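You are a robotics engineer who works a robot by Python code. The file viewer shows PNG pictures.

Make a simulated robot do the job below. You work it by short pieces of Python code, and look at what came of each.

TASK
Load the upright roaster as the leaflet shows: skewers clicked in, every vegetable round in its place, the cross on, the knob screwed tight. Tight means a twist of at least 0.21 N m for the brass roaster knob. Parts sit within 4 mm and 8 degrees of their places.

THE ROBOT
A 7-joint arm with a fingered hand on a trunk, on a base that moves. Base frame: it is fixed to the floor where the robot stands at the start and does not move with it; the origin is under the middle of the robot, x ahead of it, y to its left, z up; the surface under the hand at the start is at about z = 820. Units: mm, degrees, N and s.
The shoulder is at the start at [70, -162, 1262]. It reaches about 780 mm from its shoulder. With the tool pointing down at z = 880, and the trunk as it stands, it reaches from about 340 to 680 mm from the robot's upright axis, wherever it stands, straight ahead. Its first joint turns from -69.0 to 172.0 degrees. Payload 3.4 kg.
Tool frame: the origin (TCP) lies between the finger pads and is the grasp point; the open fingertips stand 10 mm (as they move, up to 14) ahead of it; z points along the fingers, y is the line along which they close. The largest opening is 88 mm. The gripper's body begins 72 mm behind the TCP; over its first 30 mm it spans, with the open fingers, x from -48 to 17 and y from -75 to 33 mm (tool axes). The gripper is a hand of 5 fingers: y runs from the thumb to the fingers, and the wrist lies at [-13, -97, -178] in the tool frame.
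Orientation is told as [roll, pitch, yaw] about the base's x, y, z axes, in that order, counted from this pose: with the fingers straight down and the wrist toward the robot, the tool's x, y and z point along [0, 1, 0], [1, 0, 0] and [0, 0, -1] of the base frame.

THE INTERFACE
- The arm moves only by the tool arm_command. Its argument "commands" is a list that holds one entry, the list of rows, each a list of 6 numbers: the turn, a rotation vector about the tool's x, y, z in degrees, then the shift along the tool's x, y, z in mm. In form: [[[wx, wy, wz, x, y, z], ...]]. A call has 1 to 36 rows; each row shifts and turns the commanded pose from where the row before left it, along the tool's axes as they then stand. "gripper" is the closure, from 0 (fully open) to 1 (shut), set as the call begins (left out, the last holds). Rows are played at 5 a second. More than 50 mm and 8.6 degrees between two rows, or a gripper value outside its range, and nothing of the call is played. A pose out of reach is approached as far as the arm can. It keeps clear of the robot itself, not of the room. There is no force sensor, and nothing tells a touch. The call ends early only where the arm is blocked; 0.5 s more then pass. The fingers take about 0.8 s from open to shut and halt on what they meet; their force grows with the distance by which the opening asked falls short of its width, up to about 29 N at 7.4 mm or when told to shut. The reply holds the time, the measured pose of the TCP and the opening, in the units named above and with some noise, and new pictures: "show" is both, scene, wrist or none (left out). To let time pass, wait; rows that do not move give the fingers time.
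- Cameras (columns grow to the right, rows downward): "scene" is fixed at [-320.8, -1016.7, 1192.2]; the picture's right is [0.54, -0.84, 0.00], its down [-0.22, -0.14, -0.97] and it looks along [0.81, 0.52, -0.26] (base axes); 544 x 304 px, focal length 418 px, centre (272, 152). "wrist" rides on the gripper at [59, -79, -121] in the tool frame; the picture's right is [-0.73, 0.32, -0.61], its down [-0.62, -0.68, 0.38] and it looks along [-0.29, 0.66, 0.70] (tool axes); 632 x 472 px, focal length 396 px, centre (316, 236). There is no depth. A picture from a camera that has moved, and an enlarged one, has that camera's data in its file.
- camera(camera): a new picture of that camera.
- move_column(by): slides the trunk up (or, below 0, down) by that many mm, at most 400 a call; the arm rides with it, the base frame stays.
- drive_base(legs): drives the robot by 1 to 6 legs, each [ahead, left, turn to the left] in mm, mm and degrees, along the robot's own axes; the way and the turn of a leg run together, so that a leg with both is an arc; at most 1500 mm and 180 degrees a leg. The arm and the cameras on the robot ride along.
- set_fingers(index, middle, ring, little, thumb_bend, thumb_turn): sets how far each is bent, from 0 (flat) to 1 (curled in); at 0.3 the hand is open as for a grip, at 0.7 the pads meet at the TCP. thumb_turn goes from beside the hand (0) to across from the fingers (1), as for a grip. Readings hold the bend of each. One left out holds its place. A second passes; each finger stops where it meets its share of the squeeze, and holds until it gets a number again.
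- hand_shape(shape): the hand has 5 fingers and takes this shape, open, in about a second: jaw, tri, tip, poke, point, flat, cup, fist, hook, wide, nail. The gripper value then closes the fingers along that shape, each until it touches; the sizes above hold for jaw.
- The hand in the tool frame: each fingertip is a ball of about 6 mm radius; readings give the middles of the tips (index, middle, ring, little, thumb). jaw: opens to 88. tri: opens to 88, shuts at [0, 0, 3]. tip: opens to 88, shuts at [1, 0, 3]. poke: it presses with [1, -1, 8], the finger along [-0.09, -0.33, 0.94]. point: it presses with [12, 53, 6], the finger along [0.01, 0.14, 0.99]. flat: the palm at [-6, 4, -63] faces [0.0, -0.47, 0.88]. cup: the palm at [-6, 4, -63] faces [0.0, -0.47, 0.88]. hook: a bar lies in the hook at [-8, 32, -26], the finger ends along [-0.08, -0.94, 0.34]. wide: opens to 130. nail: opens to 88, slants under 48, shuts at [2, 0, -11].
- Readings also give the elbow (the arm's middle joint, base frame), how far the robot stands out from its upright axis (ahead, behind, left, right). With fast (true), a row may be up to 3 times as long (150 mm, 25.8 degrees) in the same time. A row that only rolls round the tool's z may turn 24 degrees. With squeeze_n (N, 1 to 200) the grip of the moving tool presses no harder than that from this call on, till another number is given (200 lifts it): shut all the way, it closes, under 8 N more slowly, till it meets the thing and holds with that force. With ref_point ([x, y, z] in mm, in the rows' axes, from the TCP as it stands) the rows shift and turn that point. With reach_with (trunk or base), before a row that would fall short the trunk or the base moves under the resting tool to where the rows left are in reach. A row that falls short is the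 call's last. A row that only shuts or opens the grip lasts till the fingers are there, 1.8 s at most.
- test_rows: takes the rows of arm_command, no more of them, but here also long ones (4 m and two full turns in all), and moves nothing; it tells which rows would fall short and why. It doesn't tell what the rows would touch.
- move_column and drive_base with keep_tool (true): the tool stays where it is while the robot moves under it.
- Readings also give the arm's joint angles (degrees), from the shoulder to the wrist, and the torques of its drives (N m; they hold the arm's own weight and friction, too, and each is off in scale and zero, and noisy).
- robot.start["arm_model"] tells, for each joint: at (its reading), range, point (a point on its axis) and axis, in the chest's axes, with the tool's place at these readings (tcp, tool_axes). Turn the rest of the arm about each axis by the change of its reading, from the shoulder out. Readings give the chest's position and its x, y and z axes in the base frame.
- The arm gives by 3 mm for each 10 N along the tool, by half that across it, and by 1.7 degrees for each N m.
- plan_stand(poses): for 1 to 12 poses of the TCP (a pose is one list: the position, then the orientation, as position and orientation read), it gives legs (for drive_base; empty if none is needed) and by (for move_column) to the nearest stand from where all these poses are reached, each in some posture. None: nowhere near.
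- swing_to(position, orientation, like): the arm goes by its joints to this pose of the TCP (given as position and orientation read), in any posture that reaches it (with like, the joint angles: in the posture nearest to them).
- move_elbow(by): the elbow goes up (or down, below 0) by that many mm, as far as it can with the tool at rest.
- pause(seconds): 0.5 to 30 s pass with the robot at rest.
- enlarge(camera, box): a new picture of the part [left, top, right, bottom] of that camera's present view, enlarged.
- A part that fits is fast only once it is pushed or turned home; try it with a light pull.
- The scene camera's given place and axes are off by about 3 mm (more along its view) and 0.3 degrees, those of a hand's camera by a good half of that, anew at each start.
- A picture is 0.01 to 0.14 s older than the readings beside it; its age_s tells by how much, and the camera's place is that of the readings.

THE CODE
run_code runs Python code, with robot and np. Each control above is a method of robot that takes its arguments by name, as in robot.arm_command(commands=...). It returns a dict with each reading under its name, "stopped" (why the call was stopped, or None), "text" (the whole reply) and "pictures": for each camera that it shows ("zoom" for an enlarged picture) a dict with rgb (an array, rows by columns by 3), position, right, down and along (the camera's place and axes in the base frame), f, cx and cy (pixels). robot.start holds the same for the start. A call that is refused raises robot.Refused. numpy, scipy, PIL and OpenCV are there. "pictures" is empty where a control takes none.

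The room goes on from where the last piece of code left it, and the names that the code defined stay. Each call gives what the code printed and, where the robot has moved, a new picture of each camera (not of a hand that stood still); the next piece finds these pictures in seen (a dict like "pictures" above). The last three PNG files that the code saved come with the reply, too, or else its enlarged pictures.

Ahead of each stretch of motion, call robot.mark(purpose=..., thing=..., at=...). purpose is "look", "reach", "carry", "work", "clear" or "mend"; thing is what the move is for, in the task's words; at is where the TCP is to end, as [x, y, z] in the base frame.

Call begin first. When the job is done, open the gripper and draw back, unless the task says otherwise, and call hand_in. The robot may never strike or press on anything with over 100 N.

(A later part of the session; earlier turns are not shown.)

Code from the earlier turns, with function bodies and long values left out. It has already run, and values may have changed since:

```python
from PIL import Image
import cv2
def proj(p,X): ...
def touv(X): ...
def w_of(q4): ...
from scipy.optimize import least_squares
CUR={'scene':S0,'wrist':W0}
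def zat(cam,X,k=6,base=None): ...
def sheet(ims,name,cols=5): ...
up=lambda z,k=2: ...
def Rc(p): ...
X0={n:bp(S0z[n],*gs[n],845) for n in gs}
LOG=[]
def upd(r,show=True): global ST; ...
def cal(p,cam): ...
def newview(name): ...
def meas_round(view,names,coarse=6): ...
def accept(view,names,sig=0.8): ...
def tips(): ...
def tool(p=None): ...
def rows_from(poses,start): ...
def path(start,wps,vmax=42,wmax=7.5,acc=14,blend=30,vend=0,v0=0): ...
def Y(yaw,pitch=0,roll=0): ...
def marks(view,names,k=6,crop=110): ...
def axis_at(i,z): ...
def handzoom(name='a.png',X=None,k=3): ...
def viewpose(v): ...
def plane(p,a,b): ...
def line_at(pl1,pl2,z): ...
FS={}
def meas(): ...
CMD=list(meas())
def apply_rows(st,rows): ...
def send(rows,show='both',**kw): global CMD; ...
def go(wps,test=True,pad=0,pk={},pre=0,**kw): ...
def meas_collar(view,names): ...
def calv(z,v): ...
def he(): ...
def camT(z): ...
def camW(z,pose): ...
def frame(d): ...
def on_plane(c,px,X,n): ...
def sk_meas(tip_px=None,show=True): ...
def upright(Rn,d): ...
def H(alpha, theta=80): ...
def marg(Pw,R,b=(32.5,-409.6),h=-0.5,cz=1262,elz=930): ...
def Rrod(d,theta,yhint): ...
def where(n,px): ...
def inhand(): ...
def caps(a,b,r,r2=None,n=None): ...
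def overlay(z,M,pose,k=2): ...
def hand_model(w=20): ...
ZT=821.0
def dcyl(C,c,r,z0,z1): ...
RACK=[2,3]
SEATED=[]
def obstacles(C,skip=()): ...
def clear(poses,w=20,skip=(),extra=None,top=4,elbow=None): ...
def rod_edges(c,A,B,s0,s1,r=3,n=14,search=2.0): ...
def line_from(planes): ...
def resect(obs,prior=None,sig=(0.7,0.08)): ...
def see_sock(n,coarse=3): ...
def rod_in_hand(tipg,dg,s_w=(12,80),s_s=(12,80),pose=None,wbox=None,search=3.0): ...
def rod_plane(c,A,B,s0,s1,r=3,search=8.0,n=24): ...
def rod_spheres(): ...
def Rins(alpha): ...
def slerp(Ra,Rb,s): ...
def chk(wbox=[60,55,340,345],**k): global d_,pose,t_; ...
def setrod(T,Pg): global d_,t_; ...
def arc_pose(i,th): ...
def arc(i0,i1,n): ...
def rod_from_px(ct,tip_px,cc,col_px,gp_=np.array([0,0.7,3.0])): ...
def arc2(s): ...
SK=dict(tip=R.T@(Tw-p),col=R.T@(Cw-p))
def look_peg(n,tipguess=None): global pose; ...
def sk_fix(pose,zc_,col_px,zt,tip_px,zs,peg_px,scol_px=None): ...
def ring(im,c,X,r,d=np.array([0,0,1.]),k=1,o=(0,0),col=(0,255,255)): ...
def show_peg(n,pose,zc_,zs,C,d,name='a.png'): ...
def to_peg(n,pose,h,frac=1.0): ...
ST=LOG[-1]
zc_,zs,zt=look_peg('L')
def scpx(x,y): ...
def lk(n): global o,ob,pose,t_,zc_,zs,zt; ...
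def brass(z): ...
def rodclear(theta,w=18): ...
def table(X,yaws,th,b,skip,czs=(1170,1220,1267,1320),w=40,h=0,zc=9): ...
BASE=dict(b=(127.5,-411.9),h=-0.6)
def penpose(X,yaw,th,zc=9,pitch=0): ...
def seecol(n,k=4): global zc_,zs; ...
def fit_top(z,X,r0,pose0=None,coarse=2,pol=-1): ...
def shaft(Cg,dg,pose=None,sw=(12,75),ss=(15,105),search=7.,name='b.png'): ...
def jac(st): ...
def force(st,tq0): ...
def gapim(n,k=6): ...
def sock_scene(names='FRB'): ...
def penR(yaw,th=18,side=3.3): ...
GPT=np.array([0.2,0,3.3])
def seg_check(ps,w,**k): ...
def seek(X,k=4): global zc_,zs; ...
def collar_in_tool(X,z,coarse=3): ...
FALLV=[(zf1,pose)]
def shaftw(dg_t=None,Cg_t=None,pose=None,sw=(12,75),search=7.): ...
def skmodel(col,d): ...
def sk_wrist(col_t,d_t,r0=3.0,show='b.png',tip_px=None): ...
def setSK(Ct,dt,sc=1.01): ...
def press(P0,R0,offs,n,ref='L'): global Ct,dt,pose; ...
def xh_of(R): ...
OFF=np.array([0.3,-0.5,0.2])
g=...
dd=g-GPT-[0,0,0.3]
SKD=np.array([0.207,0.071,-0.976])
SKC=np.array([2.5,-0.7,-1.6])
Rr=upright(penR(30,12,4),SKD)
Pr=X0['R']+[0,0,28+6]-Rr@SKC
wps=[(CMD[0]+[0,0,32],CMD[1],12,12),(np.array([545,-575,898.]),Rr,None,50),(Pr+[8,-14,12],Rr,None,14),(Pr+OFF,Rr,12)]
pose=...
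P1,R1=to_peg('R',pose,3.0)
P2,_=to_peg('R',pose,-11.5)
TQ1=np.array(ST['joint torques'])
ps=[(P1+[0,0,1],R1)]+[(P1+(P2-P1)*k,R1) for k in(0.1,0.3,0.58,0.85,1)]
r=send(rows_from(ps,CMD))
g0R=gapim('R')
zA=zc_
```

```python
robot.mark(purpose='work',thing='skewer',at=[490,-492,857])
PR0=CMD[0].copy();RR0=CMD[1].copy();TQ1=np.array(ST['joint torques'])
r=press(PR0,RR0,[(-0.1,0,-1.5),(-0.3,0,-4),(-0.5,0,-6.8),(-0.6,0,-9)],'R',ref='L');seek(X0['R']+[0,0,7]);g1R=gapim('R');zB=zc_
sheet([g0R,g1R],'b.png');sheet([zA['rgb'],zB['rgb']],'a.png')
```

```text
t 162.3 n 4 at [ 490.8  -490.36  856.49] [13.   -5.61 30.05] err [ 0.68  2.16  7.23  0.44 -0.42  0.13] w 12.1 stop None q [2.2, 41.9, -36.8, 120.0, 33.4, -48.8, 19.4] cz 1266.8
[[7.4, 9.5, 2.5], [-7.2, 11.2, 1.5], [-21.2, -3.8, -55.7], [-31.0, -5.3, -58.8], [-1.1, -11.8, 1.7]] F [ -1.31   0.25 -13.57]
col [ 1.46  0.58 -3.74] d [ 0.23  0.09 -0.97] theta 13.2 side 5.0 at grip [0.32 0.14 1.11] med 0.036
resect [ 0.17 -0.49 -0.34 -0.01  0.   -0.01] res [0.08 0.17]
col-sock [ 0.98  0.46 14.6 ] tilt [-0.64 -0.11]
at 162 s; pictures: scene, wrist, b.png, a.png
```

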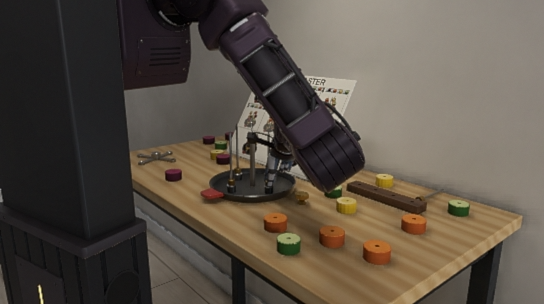

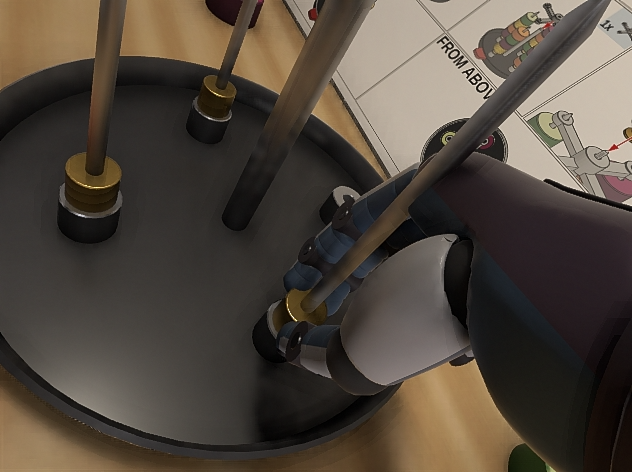

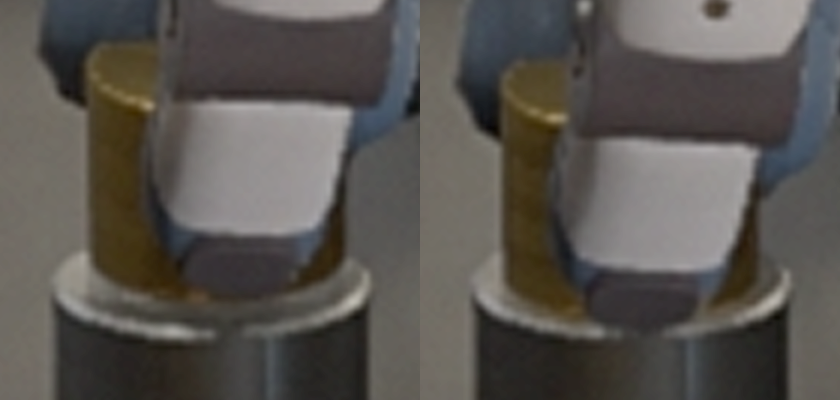

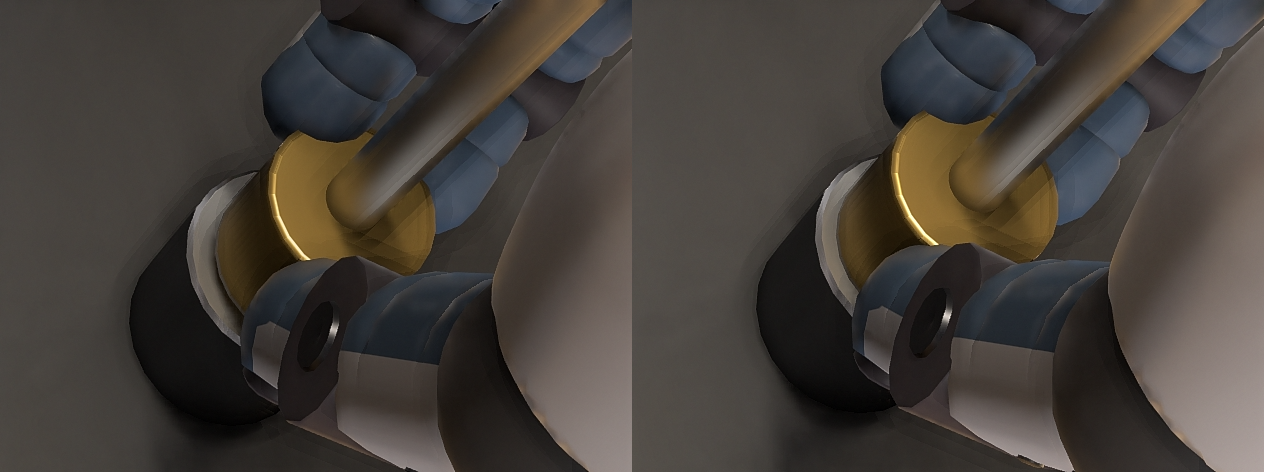

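```python
r=press(PR0,RR0,[(-0.4,0,-6),(-0.1,0,-2),(0,0,1.0)],'R',ref='L');seek(X0['R']+[0,0,7]);g2R=gapim('R')
sheet([g1R,g2R],'b.png');sheet([zB['rgb'],zc_['rgb']],'a.png')
```

```text
t 163.2 n 3 at [ 490.98 -491.21  857.59] [12.97 -5.06 30.02] err [ 0.26  1.32 -1.67  0.14  0.04  0.1 ] w 11.5 stop None q [2.4, 41.9, -36.8, 120.6, 33.3, -50.0, 20.0] cz 1267.2
[[6.7, 10.3, 2.7], [-6.6, 11.0, 2.8], [-21.2, -3.8, -55.7], [-31.0, -5.3, -58.8], [-1.1, -11.8, 1.7]] F [-3.31 -1.16  4.35]
col [ 0.99  0.76 -2.27] d [ 0.23  0.08 -0.97] theta 13.2 side 4.7 at grip [-0.14  0.34  2.58] med 0.039
resect [-0.15  0.13 -0.01  0.    0.    0.01] res [-0.06 -0.02]
col-sock [ 1.2   0.29 14.5 ] tilt [-0.37  0.  ]
at 163 s; pictures: scene, wrist, b.png, a.png
```

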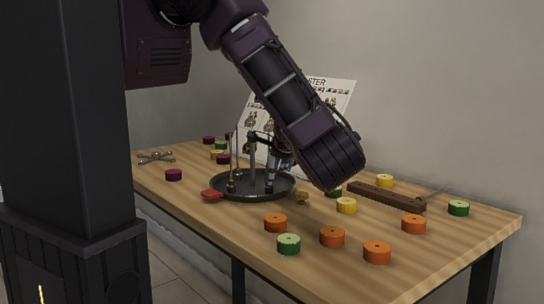

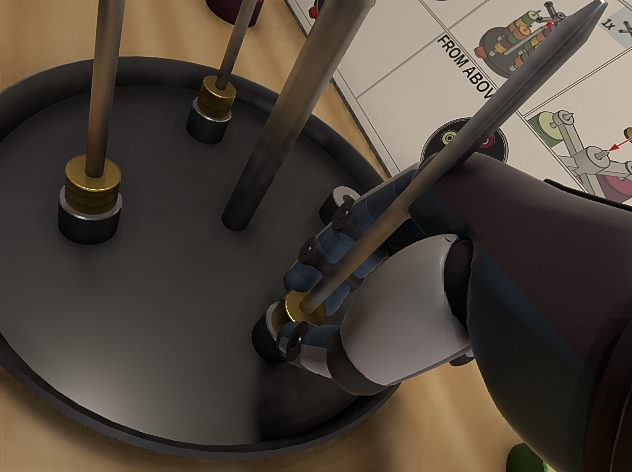

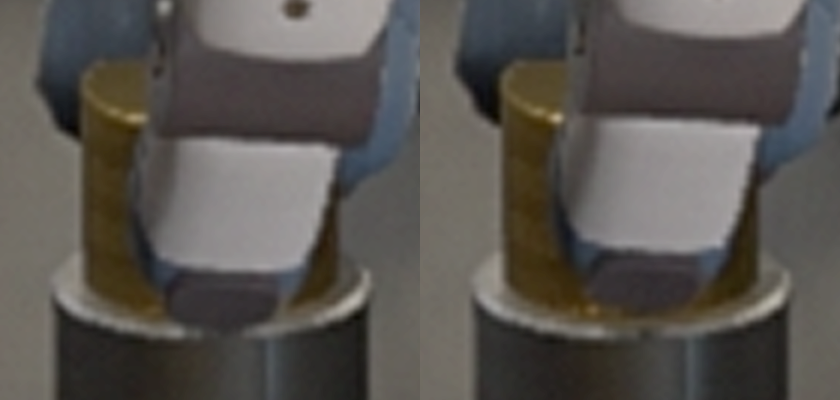

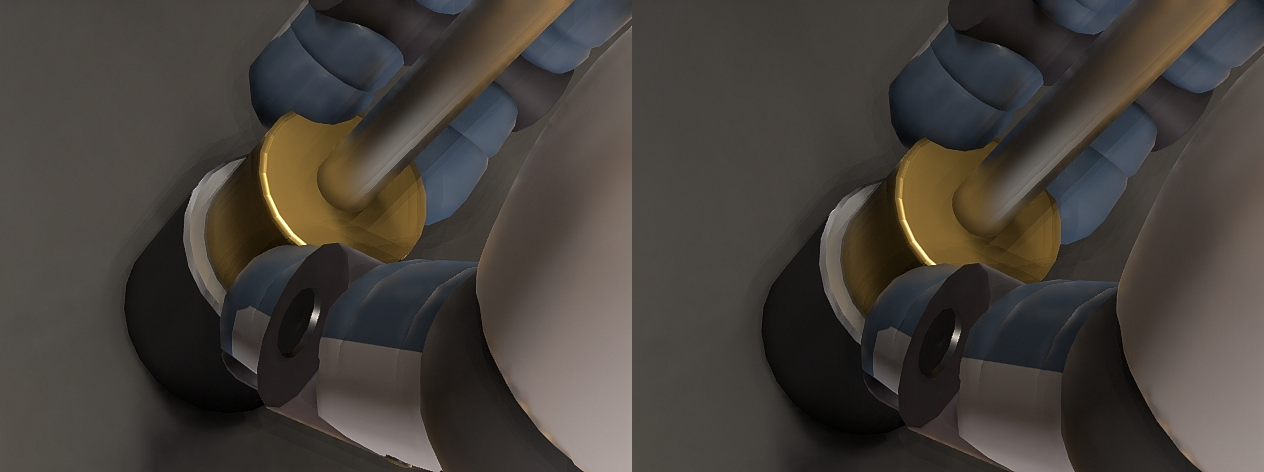

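```python
SEATED[:]=['L','F','R']
for s in LOG:
    if s.get('shape') in('nail','tip'): print(s['time'],s['shape'],s['grip_width'],s['bend'],s['fingertips'])
Xf=FS['cb']+(FS['tip']-FS['cb'])*0.45
z=zat('scene',Xf,6);im=up(z,2)
c=cal(z,'scene')
for k in('tip','cb','peg'):cv2.drawMarker(im,tuple(int(v) for v in proj(c,FS[k])*2),(0,255,255),0,11)
Image.fromarray(im).save('a.png')
zf,pf=FALLV[0];im=zf['rgb'].copy();c=camW(zf,pf);df=(FS['tip']-FS['cb']);df/=np.linalg.norm(df)
ring(im,c,FS['cb'],9,df);ring(im,c,FS['cb']+15*df,9,df);ring(im,c,FS['peg'],2.3,df);Image.fromarray(im).save('b.png')
print([touv(FS[k]) for k in FS])
```

```text
15.2 tip 81.0 [0.33, 0.92, 0.96, 0.98, 0.31, 0.98] [[2.4, 45.8, 3.8], [-6.3, -4.2, -37.9], [-20.5, -4.6, -48.5], [-30.5, -7.4, -53.8], [-1.0, -47.9, 2.4]]
16.9 tip 26.3 [0.57, 0.93, 0.95, 0.96, 0.58, 1.0] [[-0.1, 19.8, 3.1], [-6.7, -3.2, -40.0], [-20.5, -5.9, -46.9], [-30.8, -7.4, -51.8], [0.2, -20.7, 3.2]]
18.5 tip 1.9 [0.67, 0.95, 0.97, 0.97, 0.7, 1.0] [[2.0, 7.8, 2.8], [-6.9, -3.6, -41.4], [-21.9, -5.5, -48.2], [-29.3, -6.4, -52.3], [-0.2, -5.2, 1.7]]
19.4 tip 1.3 [0.68, 1.0, 1.0, 1.0, 0.7, 1.0] [[0.8, 8.7, 2.7], [-6.8, -3.6, -47.8], [-19.6, -6.4, -53.2], [-30.4, -6.5, -58.2], [0.5, -5.7, 3.0]]
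20.9 tip 1.4 [0.68, 1.0, 1.0, 1.0, 0.7, 1.0] [[0.8, 8.7, 2.7], [-6.8, -1.1, -48.7], [-21.0, -5.2, -55.5], [-30.6, -5.0, -58.6], [0.5, -5.7, 3.0]]
25.0 tip 0.0 [0.7, 1.0, 1.0, 1.0, 0.7, 1.0] [[1.8, 5.9, 2.9], [-6.8, -1.1, -48.7], [-21.4, -3.4, -54.6], [-30.6, -5.0, -58.6], [0.7, -2.0, 2.9]]
51.5 tip 82.5 [0.31, 0.91, 0.95, 0.96, 0.34, 0.98] [[1.3, 49.4, 2.2], [-7.5, -1.9, -36.6], [-21.1, -5.9, -47.1], [-31.0, -7.1, -52.0], [0.5, -49.0, 2.1]]
53.8 nail 83.0 [0.31, 0.91, 0.95, 0.96, 0.33, 0.98] [[0.0, 49.1, 2.4], [-6.9, -2.9, -35.3], [-21.1, -5.9, -47.1], [-31.0, -7.1, -52.0], [1.0, -51.0, 1.1]]
55.6 nail 15.3 [0.73, 0.93, 0.96, 0.97, 0.5, 1.0] [[2.1, 12.1, -10.8], [-6.5, -3.5, -40.0], [-21.1, -5.9, -47.1], [-30.0, -7.1, -52.4], [1.7, -13.7, -11.9]]
[array([ 375.84, -320.37,  823.61]), array([ 239.51, -332.09,  832.29]), array([ 226.59, -333.2 ,  833.11])]
at 163 s; pictures: a.png, b.png
```

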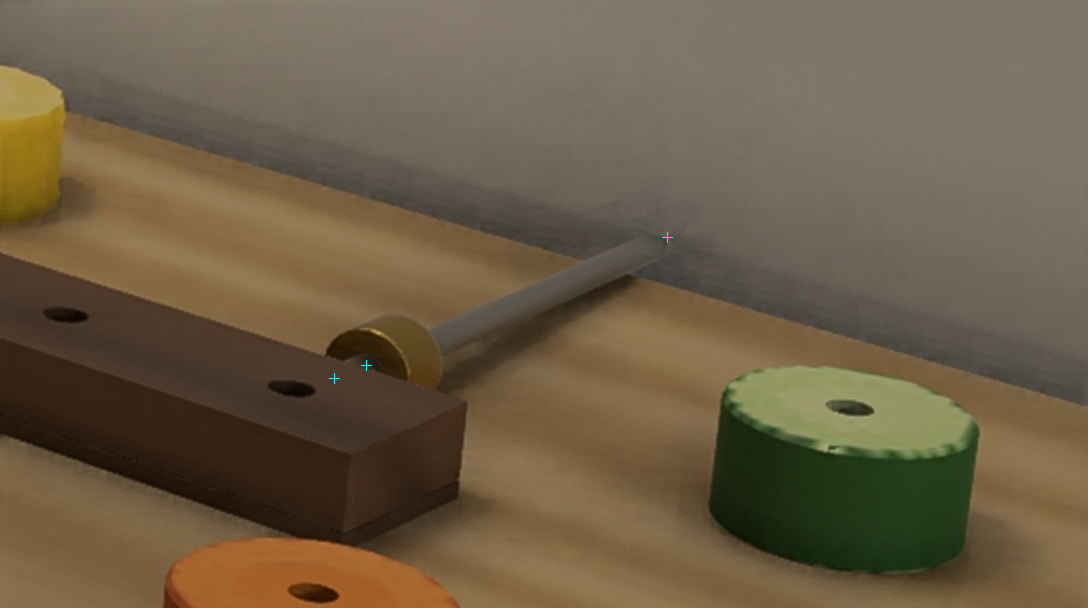

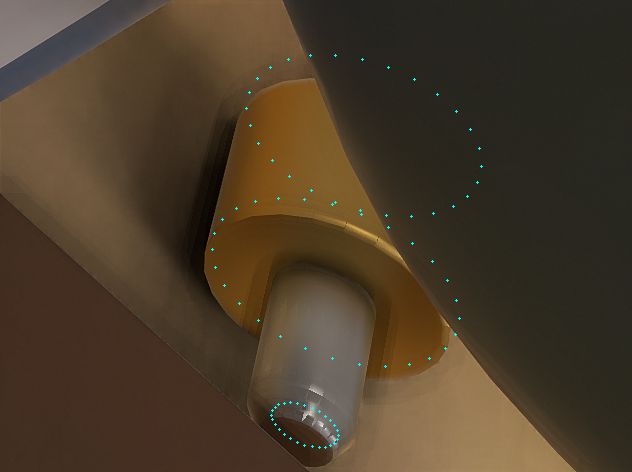

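```python
cw=camW(zf,pf);cs=cal(z,'scene')
def ff(x):
    cb=x[:3];d_=np.array([np.cos(x[3])*np.cos(x[4]),np.sin(x[3])*np.cos(x[4]),np.sin(x[4])])
    return np.r_[(proj(cw,cb)-[327,297])/3,(proj(cw,cb-13*d_)-[305,436])/3,(proj(cs,cb)-np.array([368,367])/2)/1.0,(proj(cs,cb+15*d_)-np.array([402,356])/2)/1.,(proj(cs,cb+137*d_)-np.array([664,239])/2)/1.5]
so=least_squares(ff,np.r_[FS['cb'],np.radians(-13),-0.06]);x=so.x;print(x[:3],np.degrees(x[3:]),so.fun.round(1))
df=np.array([np.cos(x[3])*np.cos(x[4]),np.sin(x[3])*np.cos(x[4]),np.sin(x[4])]);cb=x[:3]
print('tip',cb+137*df,touv(cb+137*df),'ZT',ZT)
Xg=cb+(15+28)*df;print('grasp',Xg)
az=np.degrees(x[3]);Rn_=Y(az-90,0,0)
NP=np.array([1.5,0,-9.5])
Pn=Xg-Rn_@NP
for cz in(1180,1200,1220,1240):print(cz,[round(marg(Pn+[0,0,h],Rn_,cz=cz,**BASE)[0]) for h in(0,30,60)])
xr=xh_of(RR0)
Ppre=Pn+[0,0,30+60]
wps=[(PR0-xr*32+[0,0,14],RR0,None,15),(np.array([580,-680,935.]),Y(-20,0,3),None,80),(Ppre+[-25,15,12],Y(-80),None,40),(Ppre,Rn_)]
ps=path(CMD,wps);seg_check(ps,36,top=6)
t=robot.test_rows(commands=[rows_from(ps,CMD)]);print(t['text'])
```

```text
[ 629.54 -818.15  831.67] [-12.69  -3.62] [ 1.  -0.9 -0.6  0.6 -0.5  1.2  0.1 -0.9 -0.1  0.3]
tip [ 762.92 -848.18  823.02] [ 375.14 -319.91  823.02] ZT 821.0
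grasp [ 671.4  -827.57  828.96]
1180 [19, 17, 17]
1200 [21, 18, 17]
1220 [16, 20, 18]
1240 [8, 19, 19]
n 22 margin [23, 23, 21, 21, 23, 19, 15, 14, 12, 16, 18]
[('skR', (7.1, 0, (2, 12, -70))), ('sockR', (13.7, 0, (0, -24, 2))), ('rim', (17.7, 1, (0, -24, 2))), ('wall', (22.9, 21, (62, -85, -128))), ('floor', (24.7, 0, (0, -24, 2))), ('knob', (30.1, 2, (0, -24, 2)))]
every row is in reach
fingertips at the last pose, as now bent (base frame): [[676.0, -838.0, 906.0], [662.0, -836.0, 906.0], [651.0, -818.0, 964.0], [642.0, -815.0, 968.0], [673.0, -815.0, 907.0]]
at 163 s; pictures: scene, wrist
```

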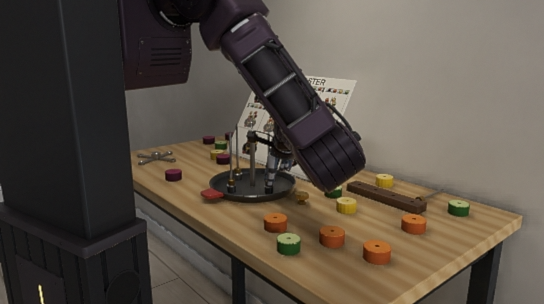

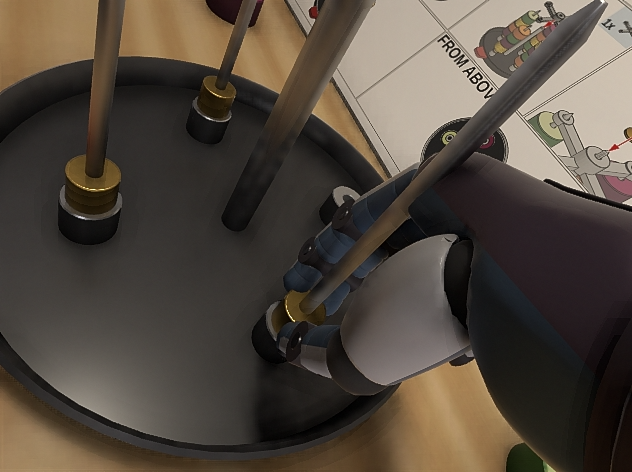

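```python
robot.mark(purpose='clear',thing='skewer',at=PR0.round().tolist())
r=send([[0]*6],gripper=0.6)
robot.mark(purpose='mend',thing='fallen skewer',at=Pn.round().tolist())
r=go(wps)
r=upd(robot.hand_shape(shape='nail'))
z0=ST['chest position'][2];p0=np.array(ST['position'])
r=upd(robot.move_column(by=-60));print(r['position']-p0,r['chest position'][2]-z0,r['fingertips'])
CMD=[CMD[0]+[0,0,r['chest position'][2]-z0],CMD[1]]
```

```text
t 164.6 n 1 at [ 489.4  -491.38  860.  ] [13.13 -5.07 29.94] err [-1.32  1.15  0.74  0.28  0.11  0.03] w 35.5 stop None q [2.5, 42.0, -36.7, 120.9, 33.5, -50.2, 20.0] cz 1267.2
t 170.0 n 22 at [ 670.54 -827.07  909.99] [   0.08    0.01 -102.7 ] err [ 0.6   0.17  0.53 -0.   -0.08 -0.01] w 35.4 stop None q [79.6, 38.3, -113.5, 52.3, 68.7, -80.6, 126.1] cz 1265.8
t 170.9 pos [669.9, -826.4, 910.7] ori [0.1, 0.0, -102.7] w 76.2 stop None q [79.6, 38.3, -113.5, 52.3, 68.7, -80.6, 126.1] chest [126.8, -412.9, 1265.8]
t 172.4 pos [670.7, -826.2, 849.9] ori [0.0, 0.1, -102.7] w 82.6 stop None q [79.4, 38.2, -113.3, 51.9, 68.7, -80.6, 125.8] chest [128.2, -413.9, 1206.9]
[  0.8   0.2 -60.8] -58.899999999999864 [[0.2, 48.8, 1.8], [-7.6, -2.8, -39.3], [-20.6, -6.4, -47.0], [-31.1, -6.9, -51.7], [0.3, -49.6, 0.7]]
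at 172 s; pictures: scene, wrist
```

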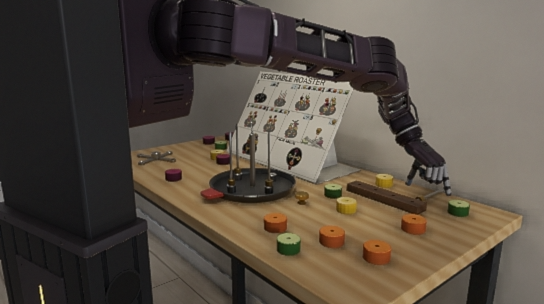

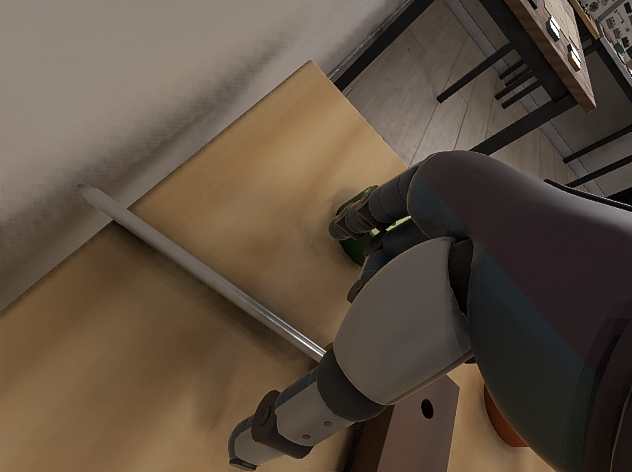

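```python
CMD=[CMD[0]+[0.3,0,-1.0],CMD[1]]
r=go([(CMD[0]+[0,0,-15],CMD[1],4)],gripper=0.81,pad=1)
print(r['fingertips'],r['bend'])
p,R=meas()
zs=zat('scene',Xg+[0,0,8],6);zw=zat('wrist',p+R@[3,0,-3],3,camW(CUR['wrist'],(p,R)))
Image.fromarray(np.clip(up(zs,2).astype(float)**0.8*3.4,0,255).astype(np.uint8)).save('a.png');Image.fromarray(np.clip(up(zw,2).astype(float)**0.8*3.4,0,255).astype(np.uint8)).save('b.png')
```

```text
t 173.9 n 5 at [ 671.6  -826.84  833.96] [  -0.09    0.06 -102.65] err [ 1.36  0.4  -0.6   0.09  0.08  0.04] w 21.5 stop None q [78.2, 36.0, -116.5, 48.1, 71.3, -77.3, 125.5] cz 1207.7
[[2.2, 12.7, -10.9], [-7.6, -2.8, -39.3], [-20.6, -6.4, -47.0], [-30.1, -7.1, -52.1], [1.1, -19.5, -12.4]] [0.73, 0.93, 0.96, 0.97, 0.5, 1.0]
at 174 s; pictures: scene, wrist, a.png, b.png
```

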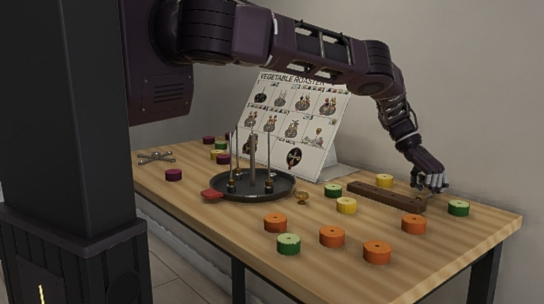

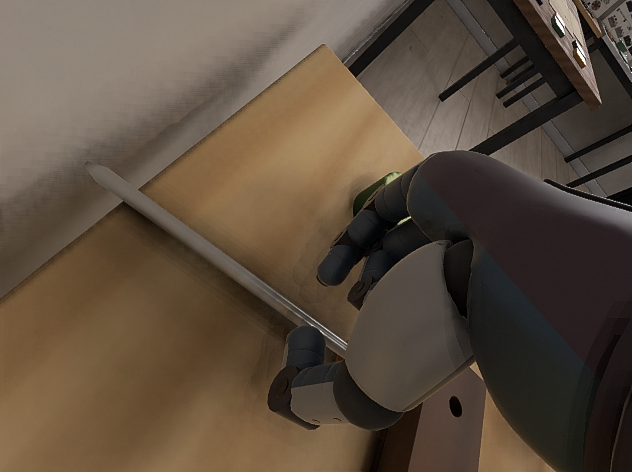

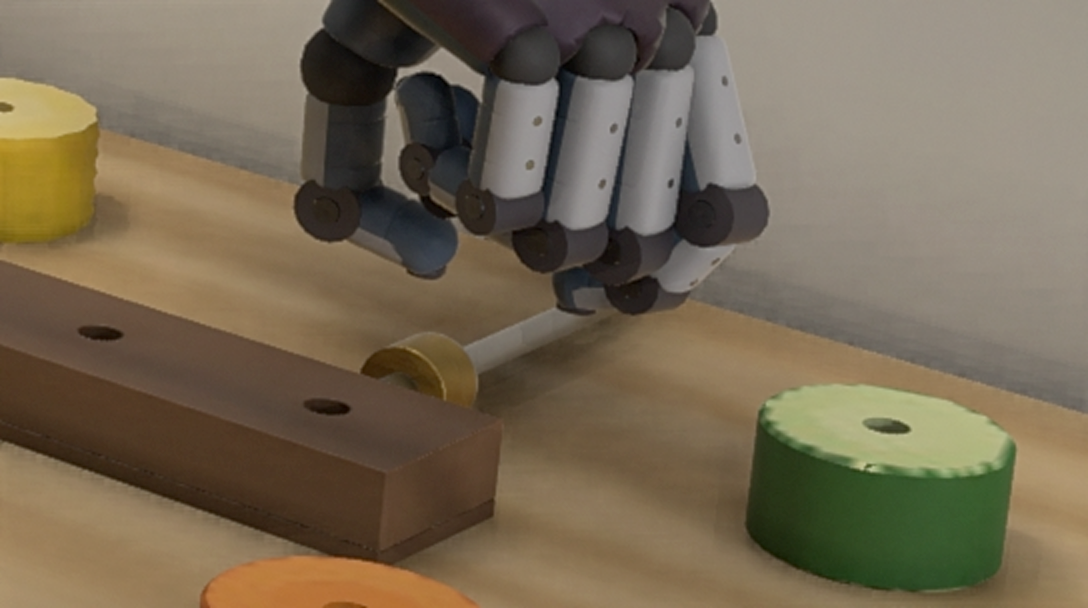

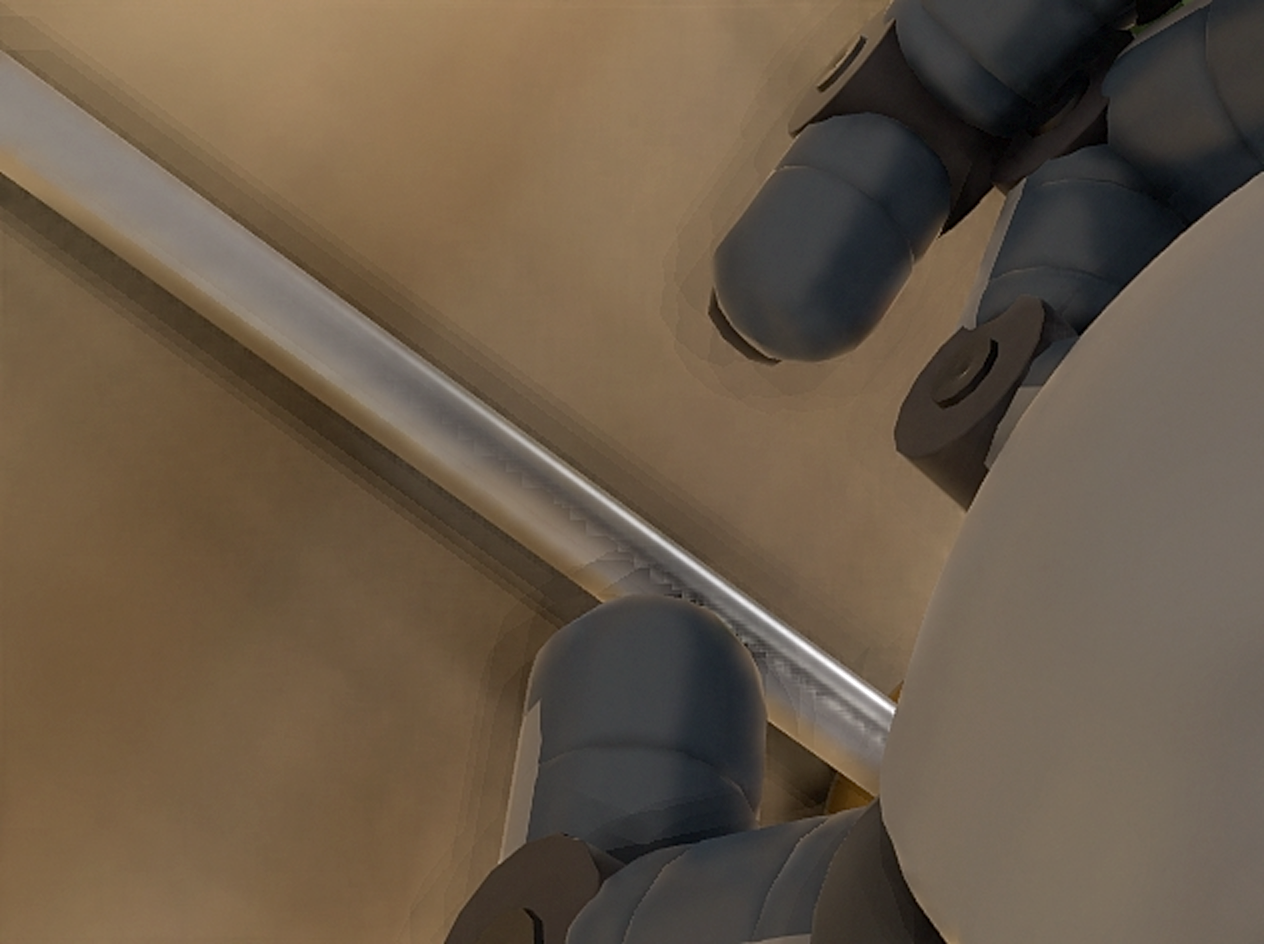

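```python
cs=cal(zs,'scene');cT=camT(zw);ft=np.array(ST['fingertips'])
A=cb+15*df;B=cb+137*df
pl_s=rod_plane(cs,A,B,3,20,search=3);pl_s2=rod_plane(cal(z,'scene'),A,B,6,95,search=3);print(pl_s[1:],pl_s2[1:])
pl_w=rod_plane(camT(CUR['wrist']),R.T@(A-p),R.T@(B-p),35,108,search=5);print(pl_w[1:])
pl_w2=rod_plane(cT,R.T@(A-p),R.T@(B-p),10,62,search=5);print(pl_w2[1:])
def ff(x):
    pp=p+x[:3];i_,t_=x[3:6],x[6:9];c_=cb+x[9:12];d_=df+np.array([0,x[12],x[13]]);d_/=np.linalg.norm(d_)
    r=[x[:3]/0.8,(i_-ft[0])/0.7,(t_-ft[4])/0.7,x[9:12]/0.7,x[12:]/0.01,(proj(cT,i_)-np.array([812,265])/2)/2,(proj(cT,t_)-np.array([648,703])/2)/2,
       (proj(cs,pp+R@i_)-np.array([583,289])/2)/1.2,(proj(cs,pp+R@t_)-np.array([427,243])/2)/0.8]
    for s in(25,100):r.append([(pl_s2[0][0]@(c_+s*d_)-pl_s2[0][1])/0.2])
    for s in(50,120):r.append([(pl_w[0][0]@(R.T@(c_+s*d_-pp))-pl_w[0][1])/0.2])
    for s in(30,75):r.append([(pl_w2[0][0]@(R.T@(c_+s*d_-pp))-pl_w2[0][1])/0.2])
    return np.concatenate(r)
so=least_squares(ff,np.r_[0,0,0,ft[0],ft[4],0,0,0,0,0]);x=so.x;print(x.round(2),so.fun.round(1))
pT=p+x[:3];c2=cb+x[9:12];d2=df+np.array([0,x[12],x[13]]);d2/=np.linalg.norm(d2)
ct_,dt_=R.T@(c2-pT),R.T@d2;s0=(1.7-ct_[0])/dt_[0];rod0=ct_+s0*dt_;print('rod at x=1.7',rod0,'s from collar top',s0-15,'dir',dt_)
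```

```text
(array([-0.26, -0.51,  3.09]), 0.15) (array([-0.54, -0.37,  3.  ]), 0.15)
(array([1.03, 0.66, 3.  ]), 0.27)
(array([1.34, 0.94, 3.  ]), 0.38)
[ -0.81  -0.87  -0.94   1.53  14.8  -12.09   1.05 -18.22 -12.81   0.06   0.49  -0.98  -0.     0.  ] [-1.  -1.1 -1.2 -1.   3.  -1.7 -0.1  1.8 -0.6  0.1  0.7 -1.4 -0.4  0.3 -1.2  1.4 -0.4  0.3  0.7 -1.  -0.2 -0.2 -0.3  0.1 -0.1 -0.2  0.7  0.1]
rod at x=1.7 [ 1.7  -0.6   4.96] s from collar top 29.17373172256916 dir [1.   0.   0.06]
at 174 s; pictures: none, as the robot has not moved
```

```python
r=go([(CMD[0]+[0,0,-12.2],CMD[1],5)])
def lookn():
    global zs,zw,p,R
    p,R=meas()
    zs=zat('scene',p+R@[1.5,0,-9],6);zw=zat('wrist',np.array([1.5,0,-9.]),4,camT(CUR['wrist']))
    o=(proj(cal(zs,'scene'),p+R@[1.5,0,-9])*3-[400,300]).astype(int).clip(0);a=up(zs,3)[o[1]:o[1]+600,o[0]:o[0]+800]
    Image.fromarray(np.clip(a.astype(float)**0.8*3.4,0,255).astype(np.uint8)).save('a.png');Image.fromarray(np.clip(up(zw,1.5).astype(float)**0.8*3.6,0,255).astype(np.uint8)).save('b.png')
print(r['fingertips']);lookn()
pl=rod_plane(camT(CUR['wrist']),np.array([1.7,-0.6,-7.3]),np.array([1.7,-0.6,-7.3])+100*dt_,10,85,search=4);print(pl[1:])
```

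```text
t 175.0 n 3 at [ 671.77 -828.08  822.68] [  -0.08    0.01 -102.68] err [ 1.53 -0.84  0.31  0.03  0.08  0.01] w 16.6 stop None q [76.2, 34.4, -116.0, 44.8, 71.4, -76.0, 124.7] cz 1207.7
[[2.0, 15.3, -11.5], [-7.4, -2.8, -39.1], [-21.6, -6.0, -45.6], [-31.1, -7.3, -50.9], [2.6, -15.7, -10.6]]
(array([-0.31, -0.29,  2.91]), 0.27)
at 175 s; pictures: scene, wrist, a.png, b.png
```

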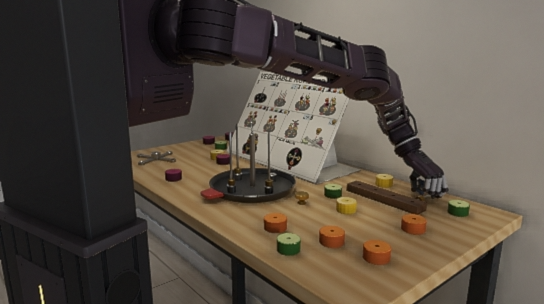

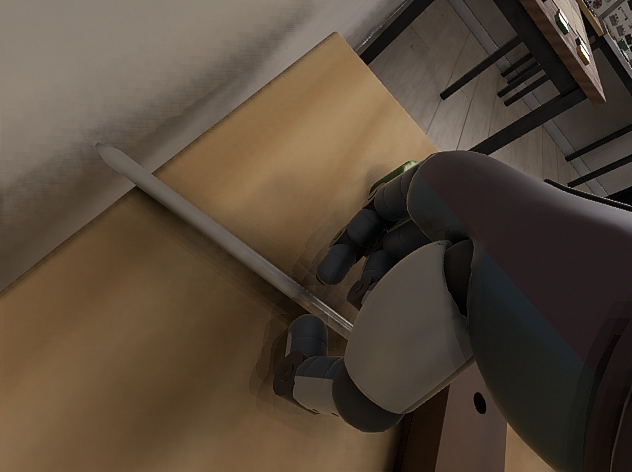

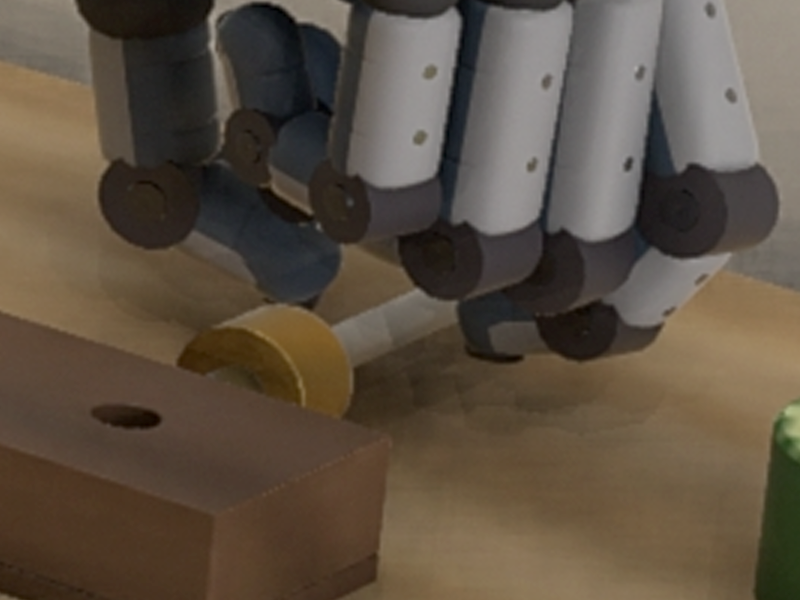

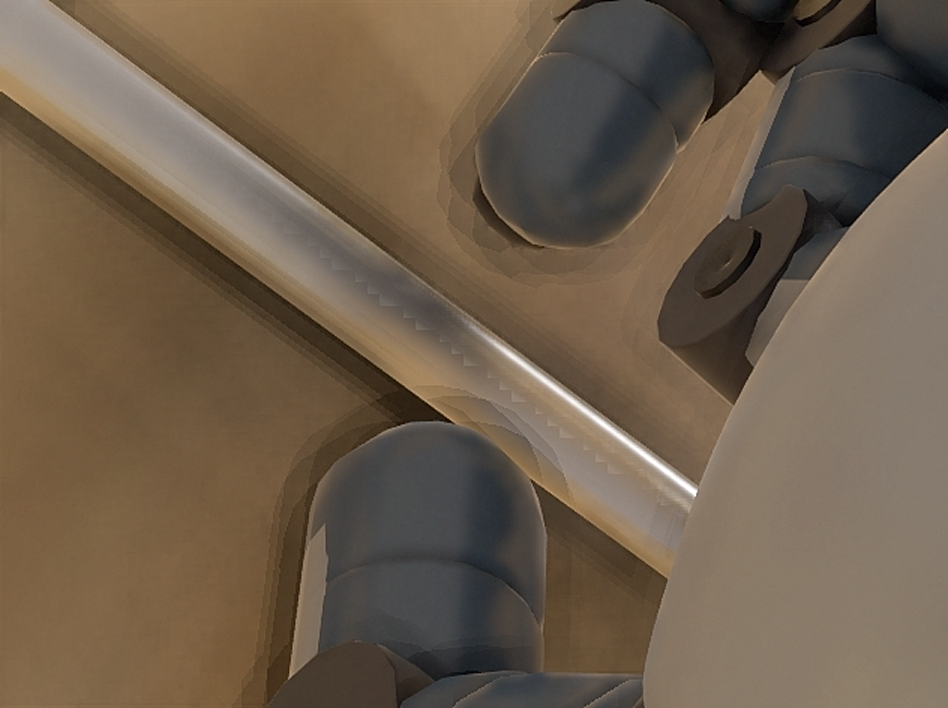

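```python
r=send([[0,0,0,0,0,0.6]]+[[0]*6]*7,gripper=1.0,squeeze_n=6)
print(r['fingertips'],r['bend']);lookn()
pl=rod_plane(camT(CUR['wrist']),np.array([1.7,-0.6,-7.3]),np.array([1.7,-0.6,-7.3])+100*dt_,10,85,search=4);print(pl[1:])
```

```text
t 177.6 n 8 at [ 670.6  -826.86  820.88] [  -0.1     0.02 -102.66] err [ 0.36  0.38 -0.89  0.04  0.09  0.03] w 1.8 stop None q [76.1, 34.5, -116.0, 45.0, 71.3, -75.9, 124.9] cz 1207.7
[[3.1, 5.5, -10.6], [-7.3, -1.8, -49.3], [-21.2, -4.8, -54.0], [-31.3, -6.6, -58.6], [2.2, -9.2, -10.8]] [0.75, 1.0, 1.0, 1.0, 0.5, 1.0]
(array([ 0.23, -2.23,  3.  ]), 0.26)
at 178 s; pictures: scene, wrist, a.png, b.png
```

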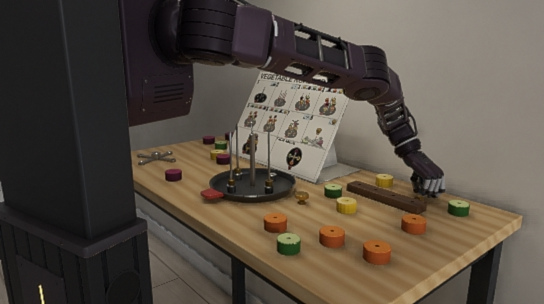

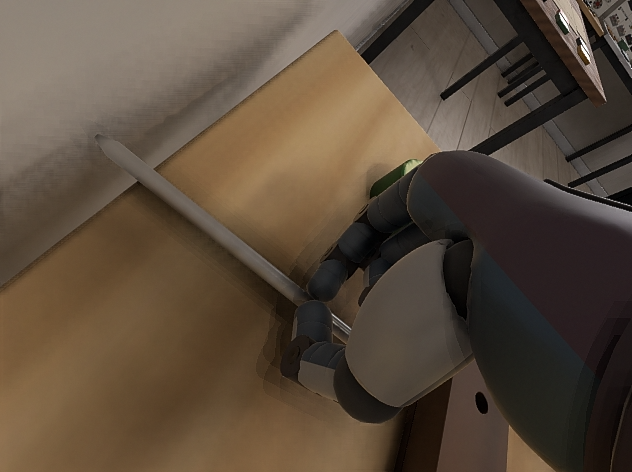

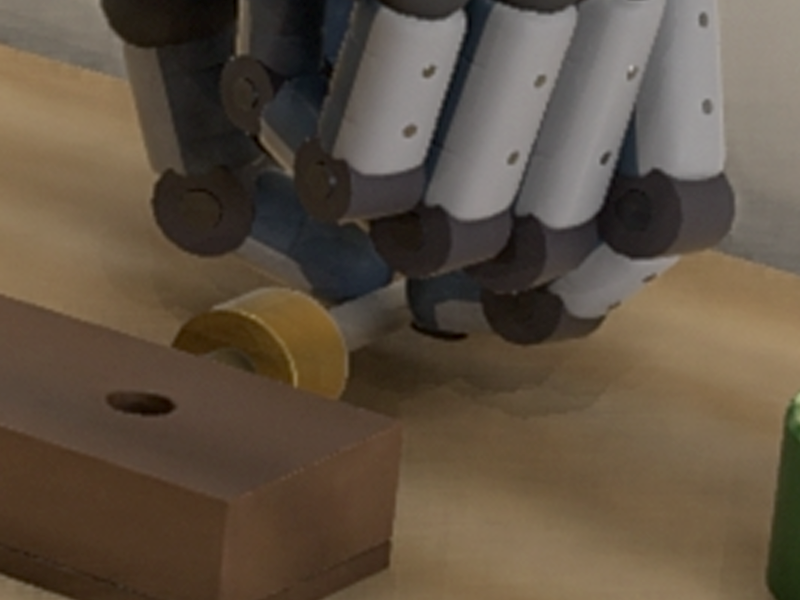

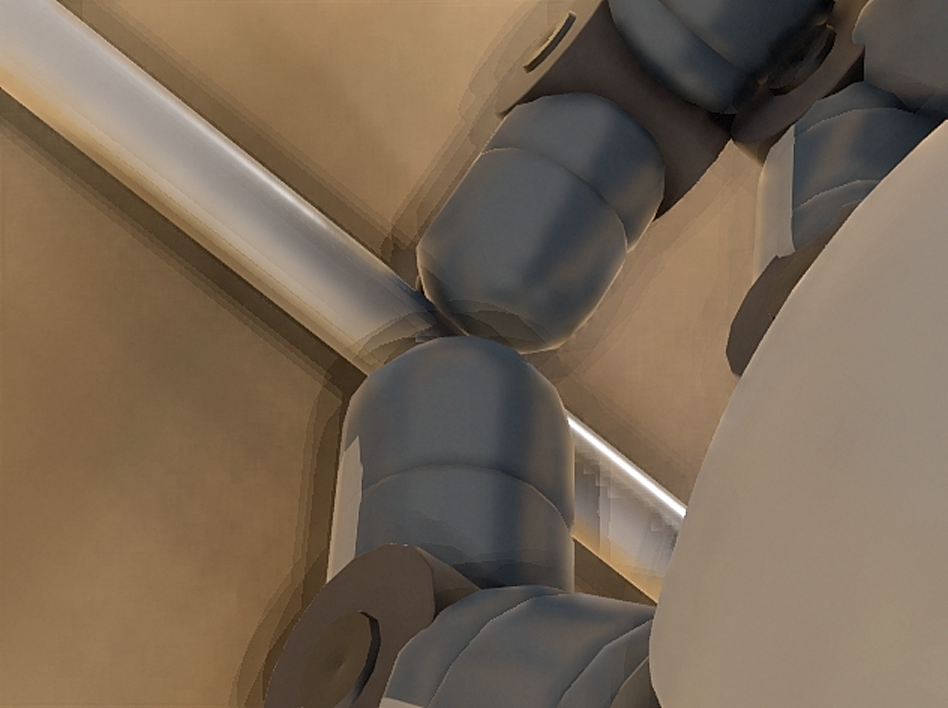

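```python
r=go([(CMD[0]+[-2,0.6,8],CMD[1],5)],pad=1)
print(r['fingertips'],r['bend']);lookn()
pl=rod_plane(camT(CUR['wrist']),np.array([1.7,-0.6,-7.3]),np.array([1.7,-0.6,-7.3])+100*dt_,10,85,search=9);print(pl[1:])
```

```text
t 178.4 n 3 at [ 669.6  -826.61  828.89] [  -0.      0.05 -102.63] err [ 1.36  0.03 -0.88  0.05 -0.01  0.06] w 1.8 stop None q [77.3, 35.9, -116.0, 47.9, 70.8, -77.0, 125.8] cz 1207.7
[[3.1, 5.5, -10.6], [-7.3, -1.8, -49.3], [-20.5, -4.2, -53.5], [-31.2, -4.6, -58.6], [2.2, -9.2, -10.8]] [0.75, 1.0, 1.0, 1.0, 0.5, 1.0]
(array([ 0.23, -2.69,  3.09]), 0.24)
at 178 s; pictures: scene, wrist, a.png, b.png
```

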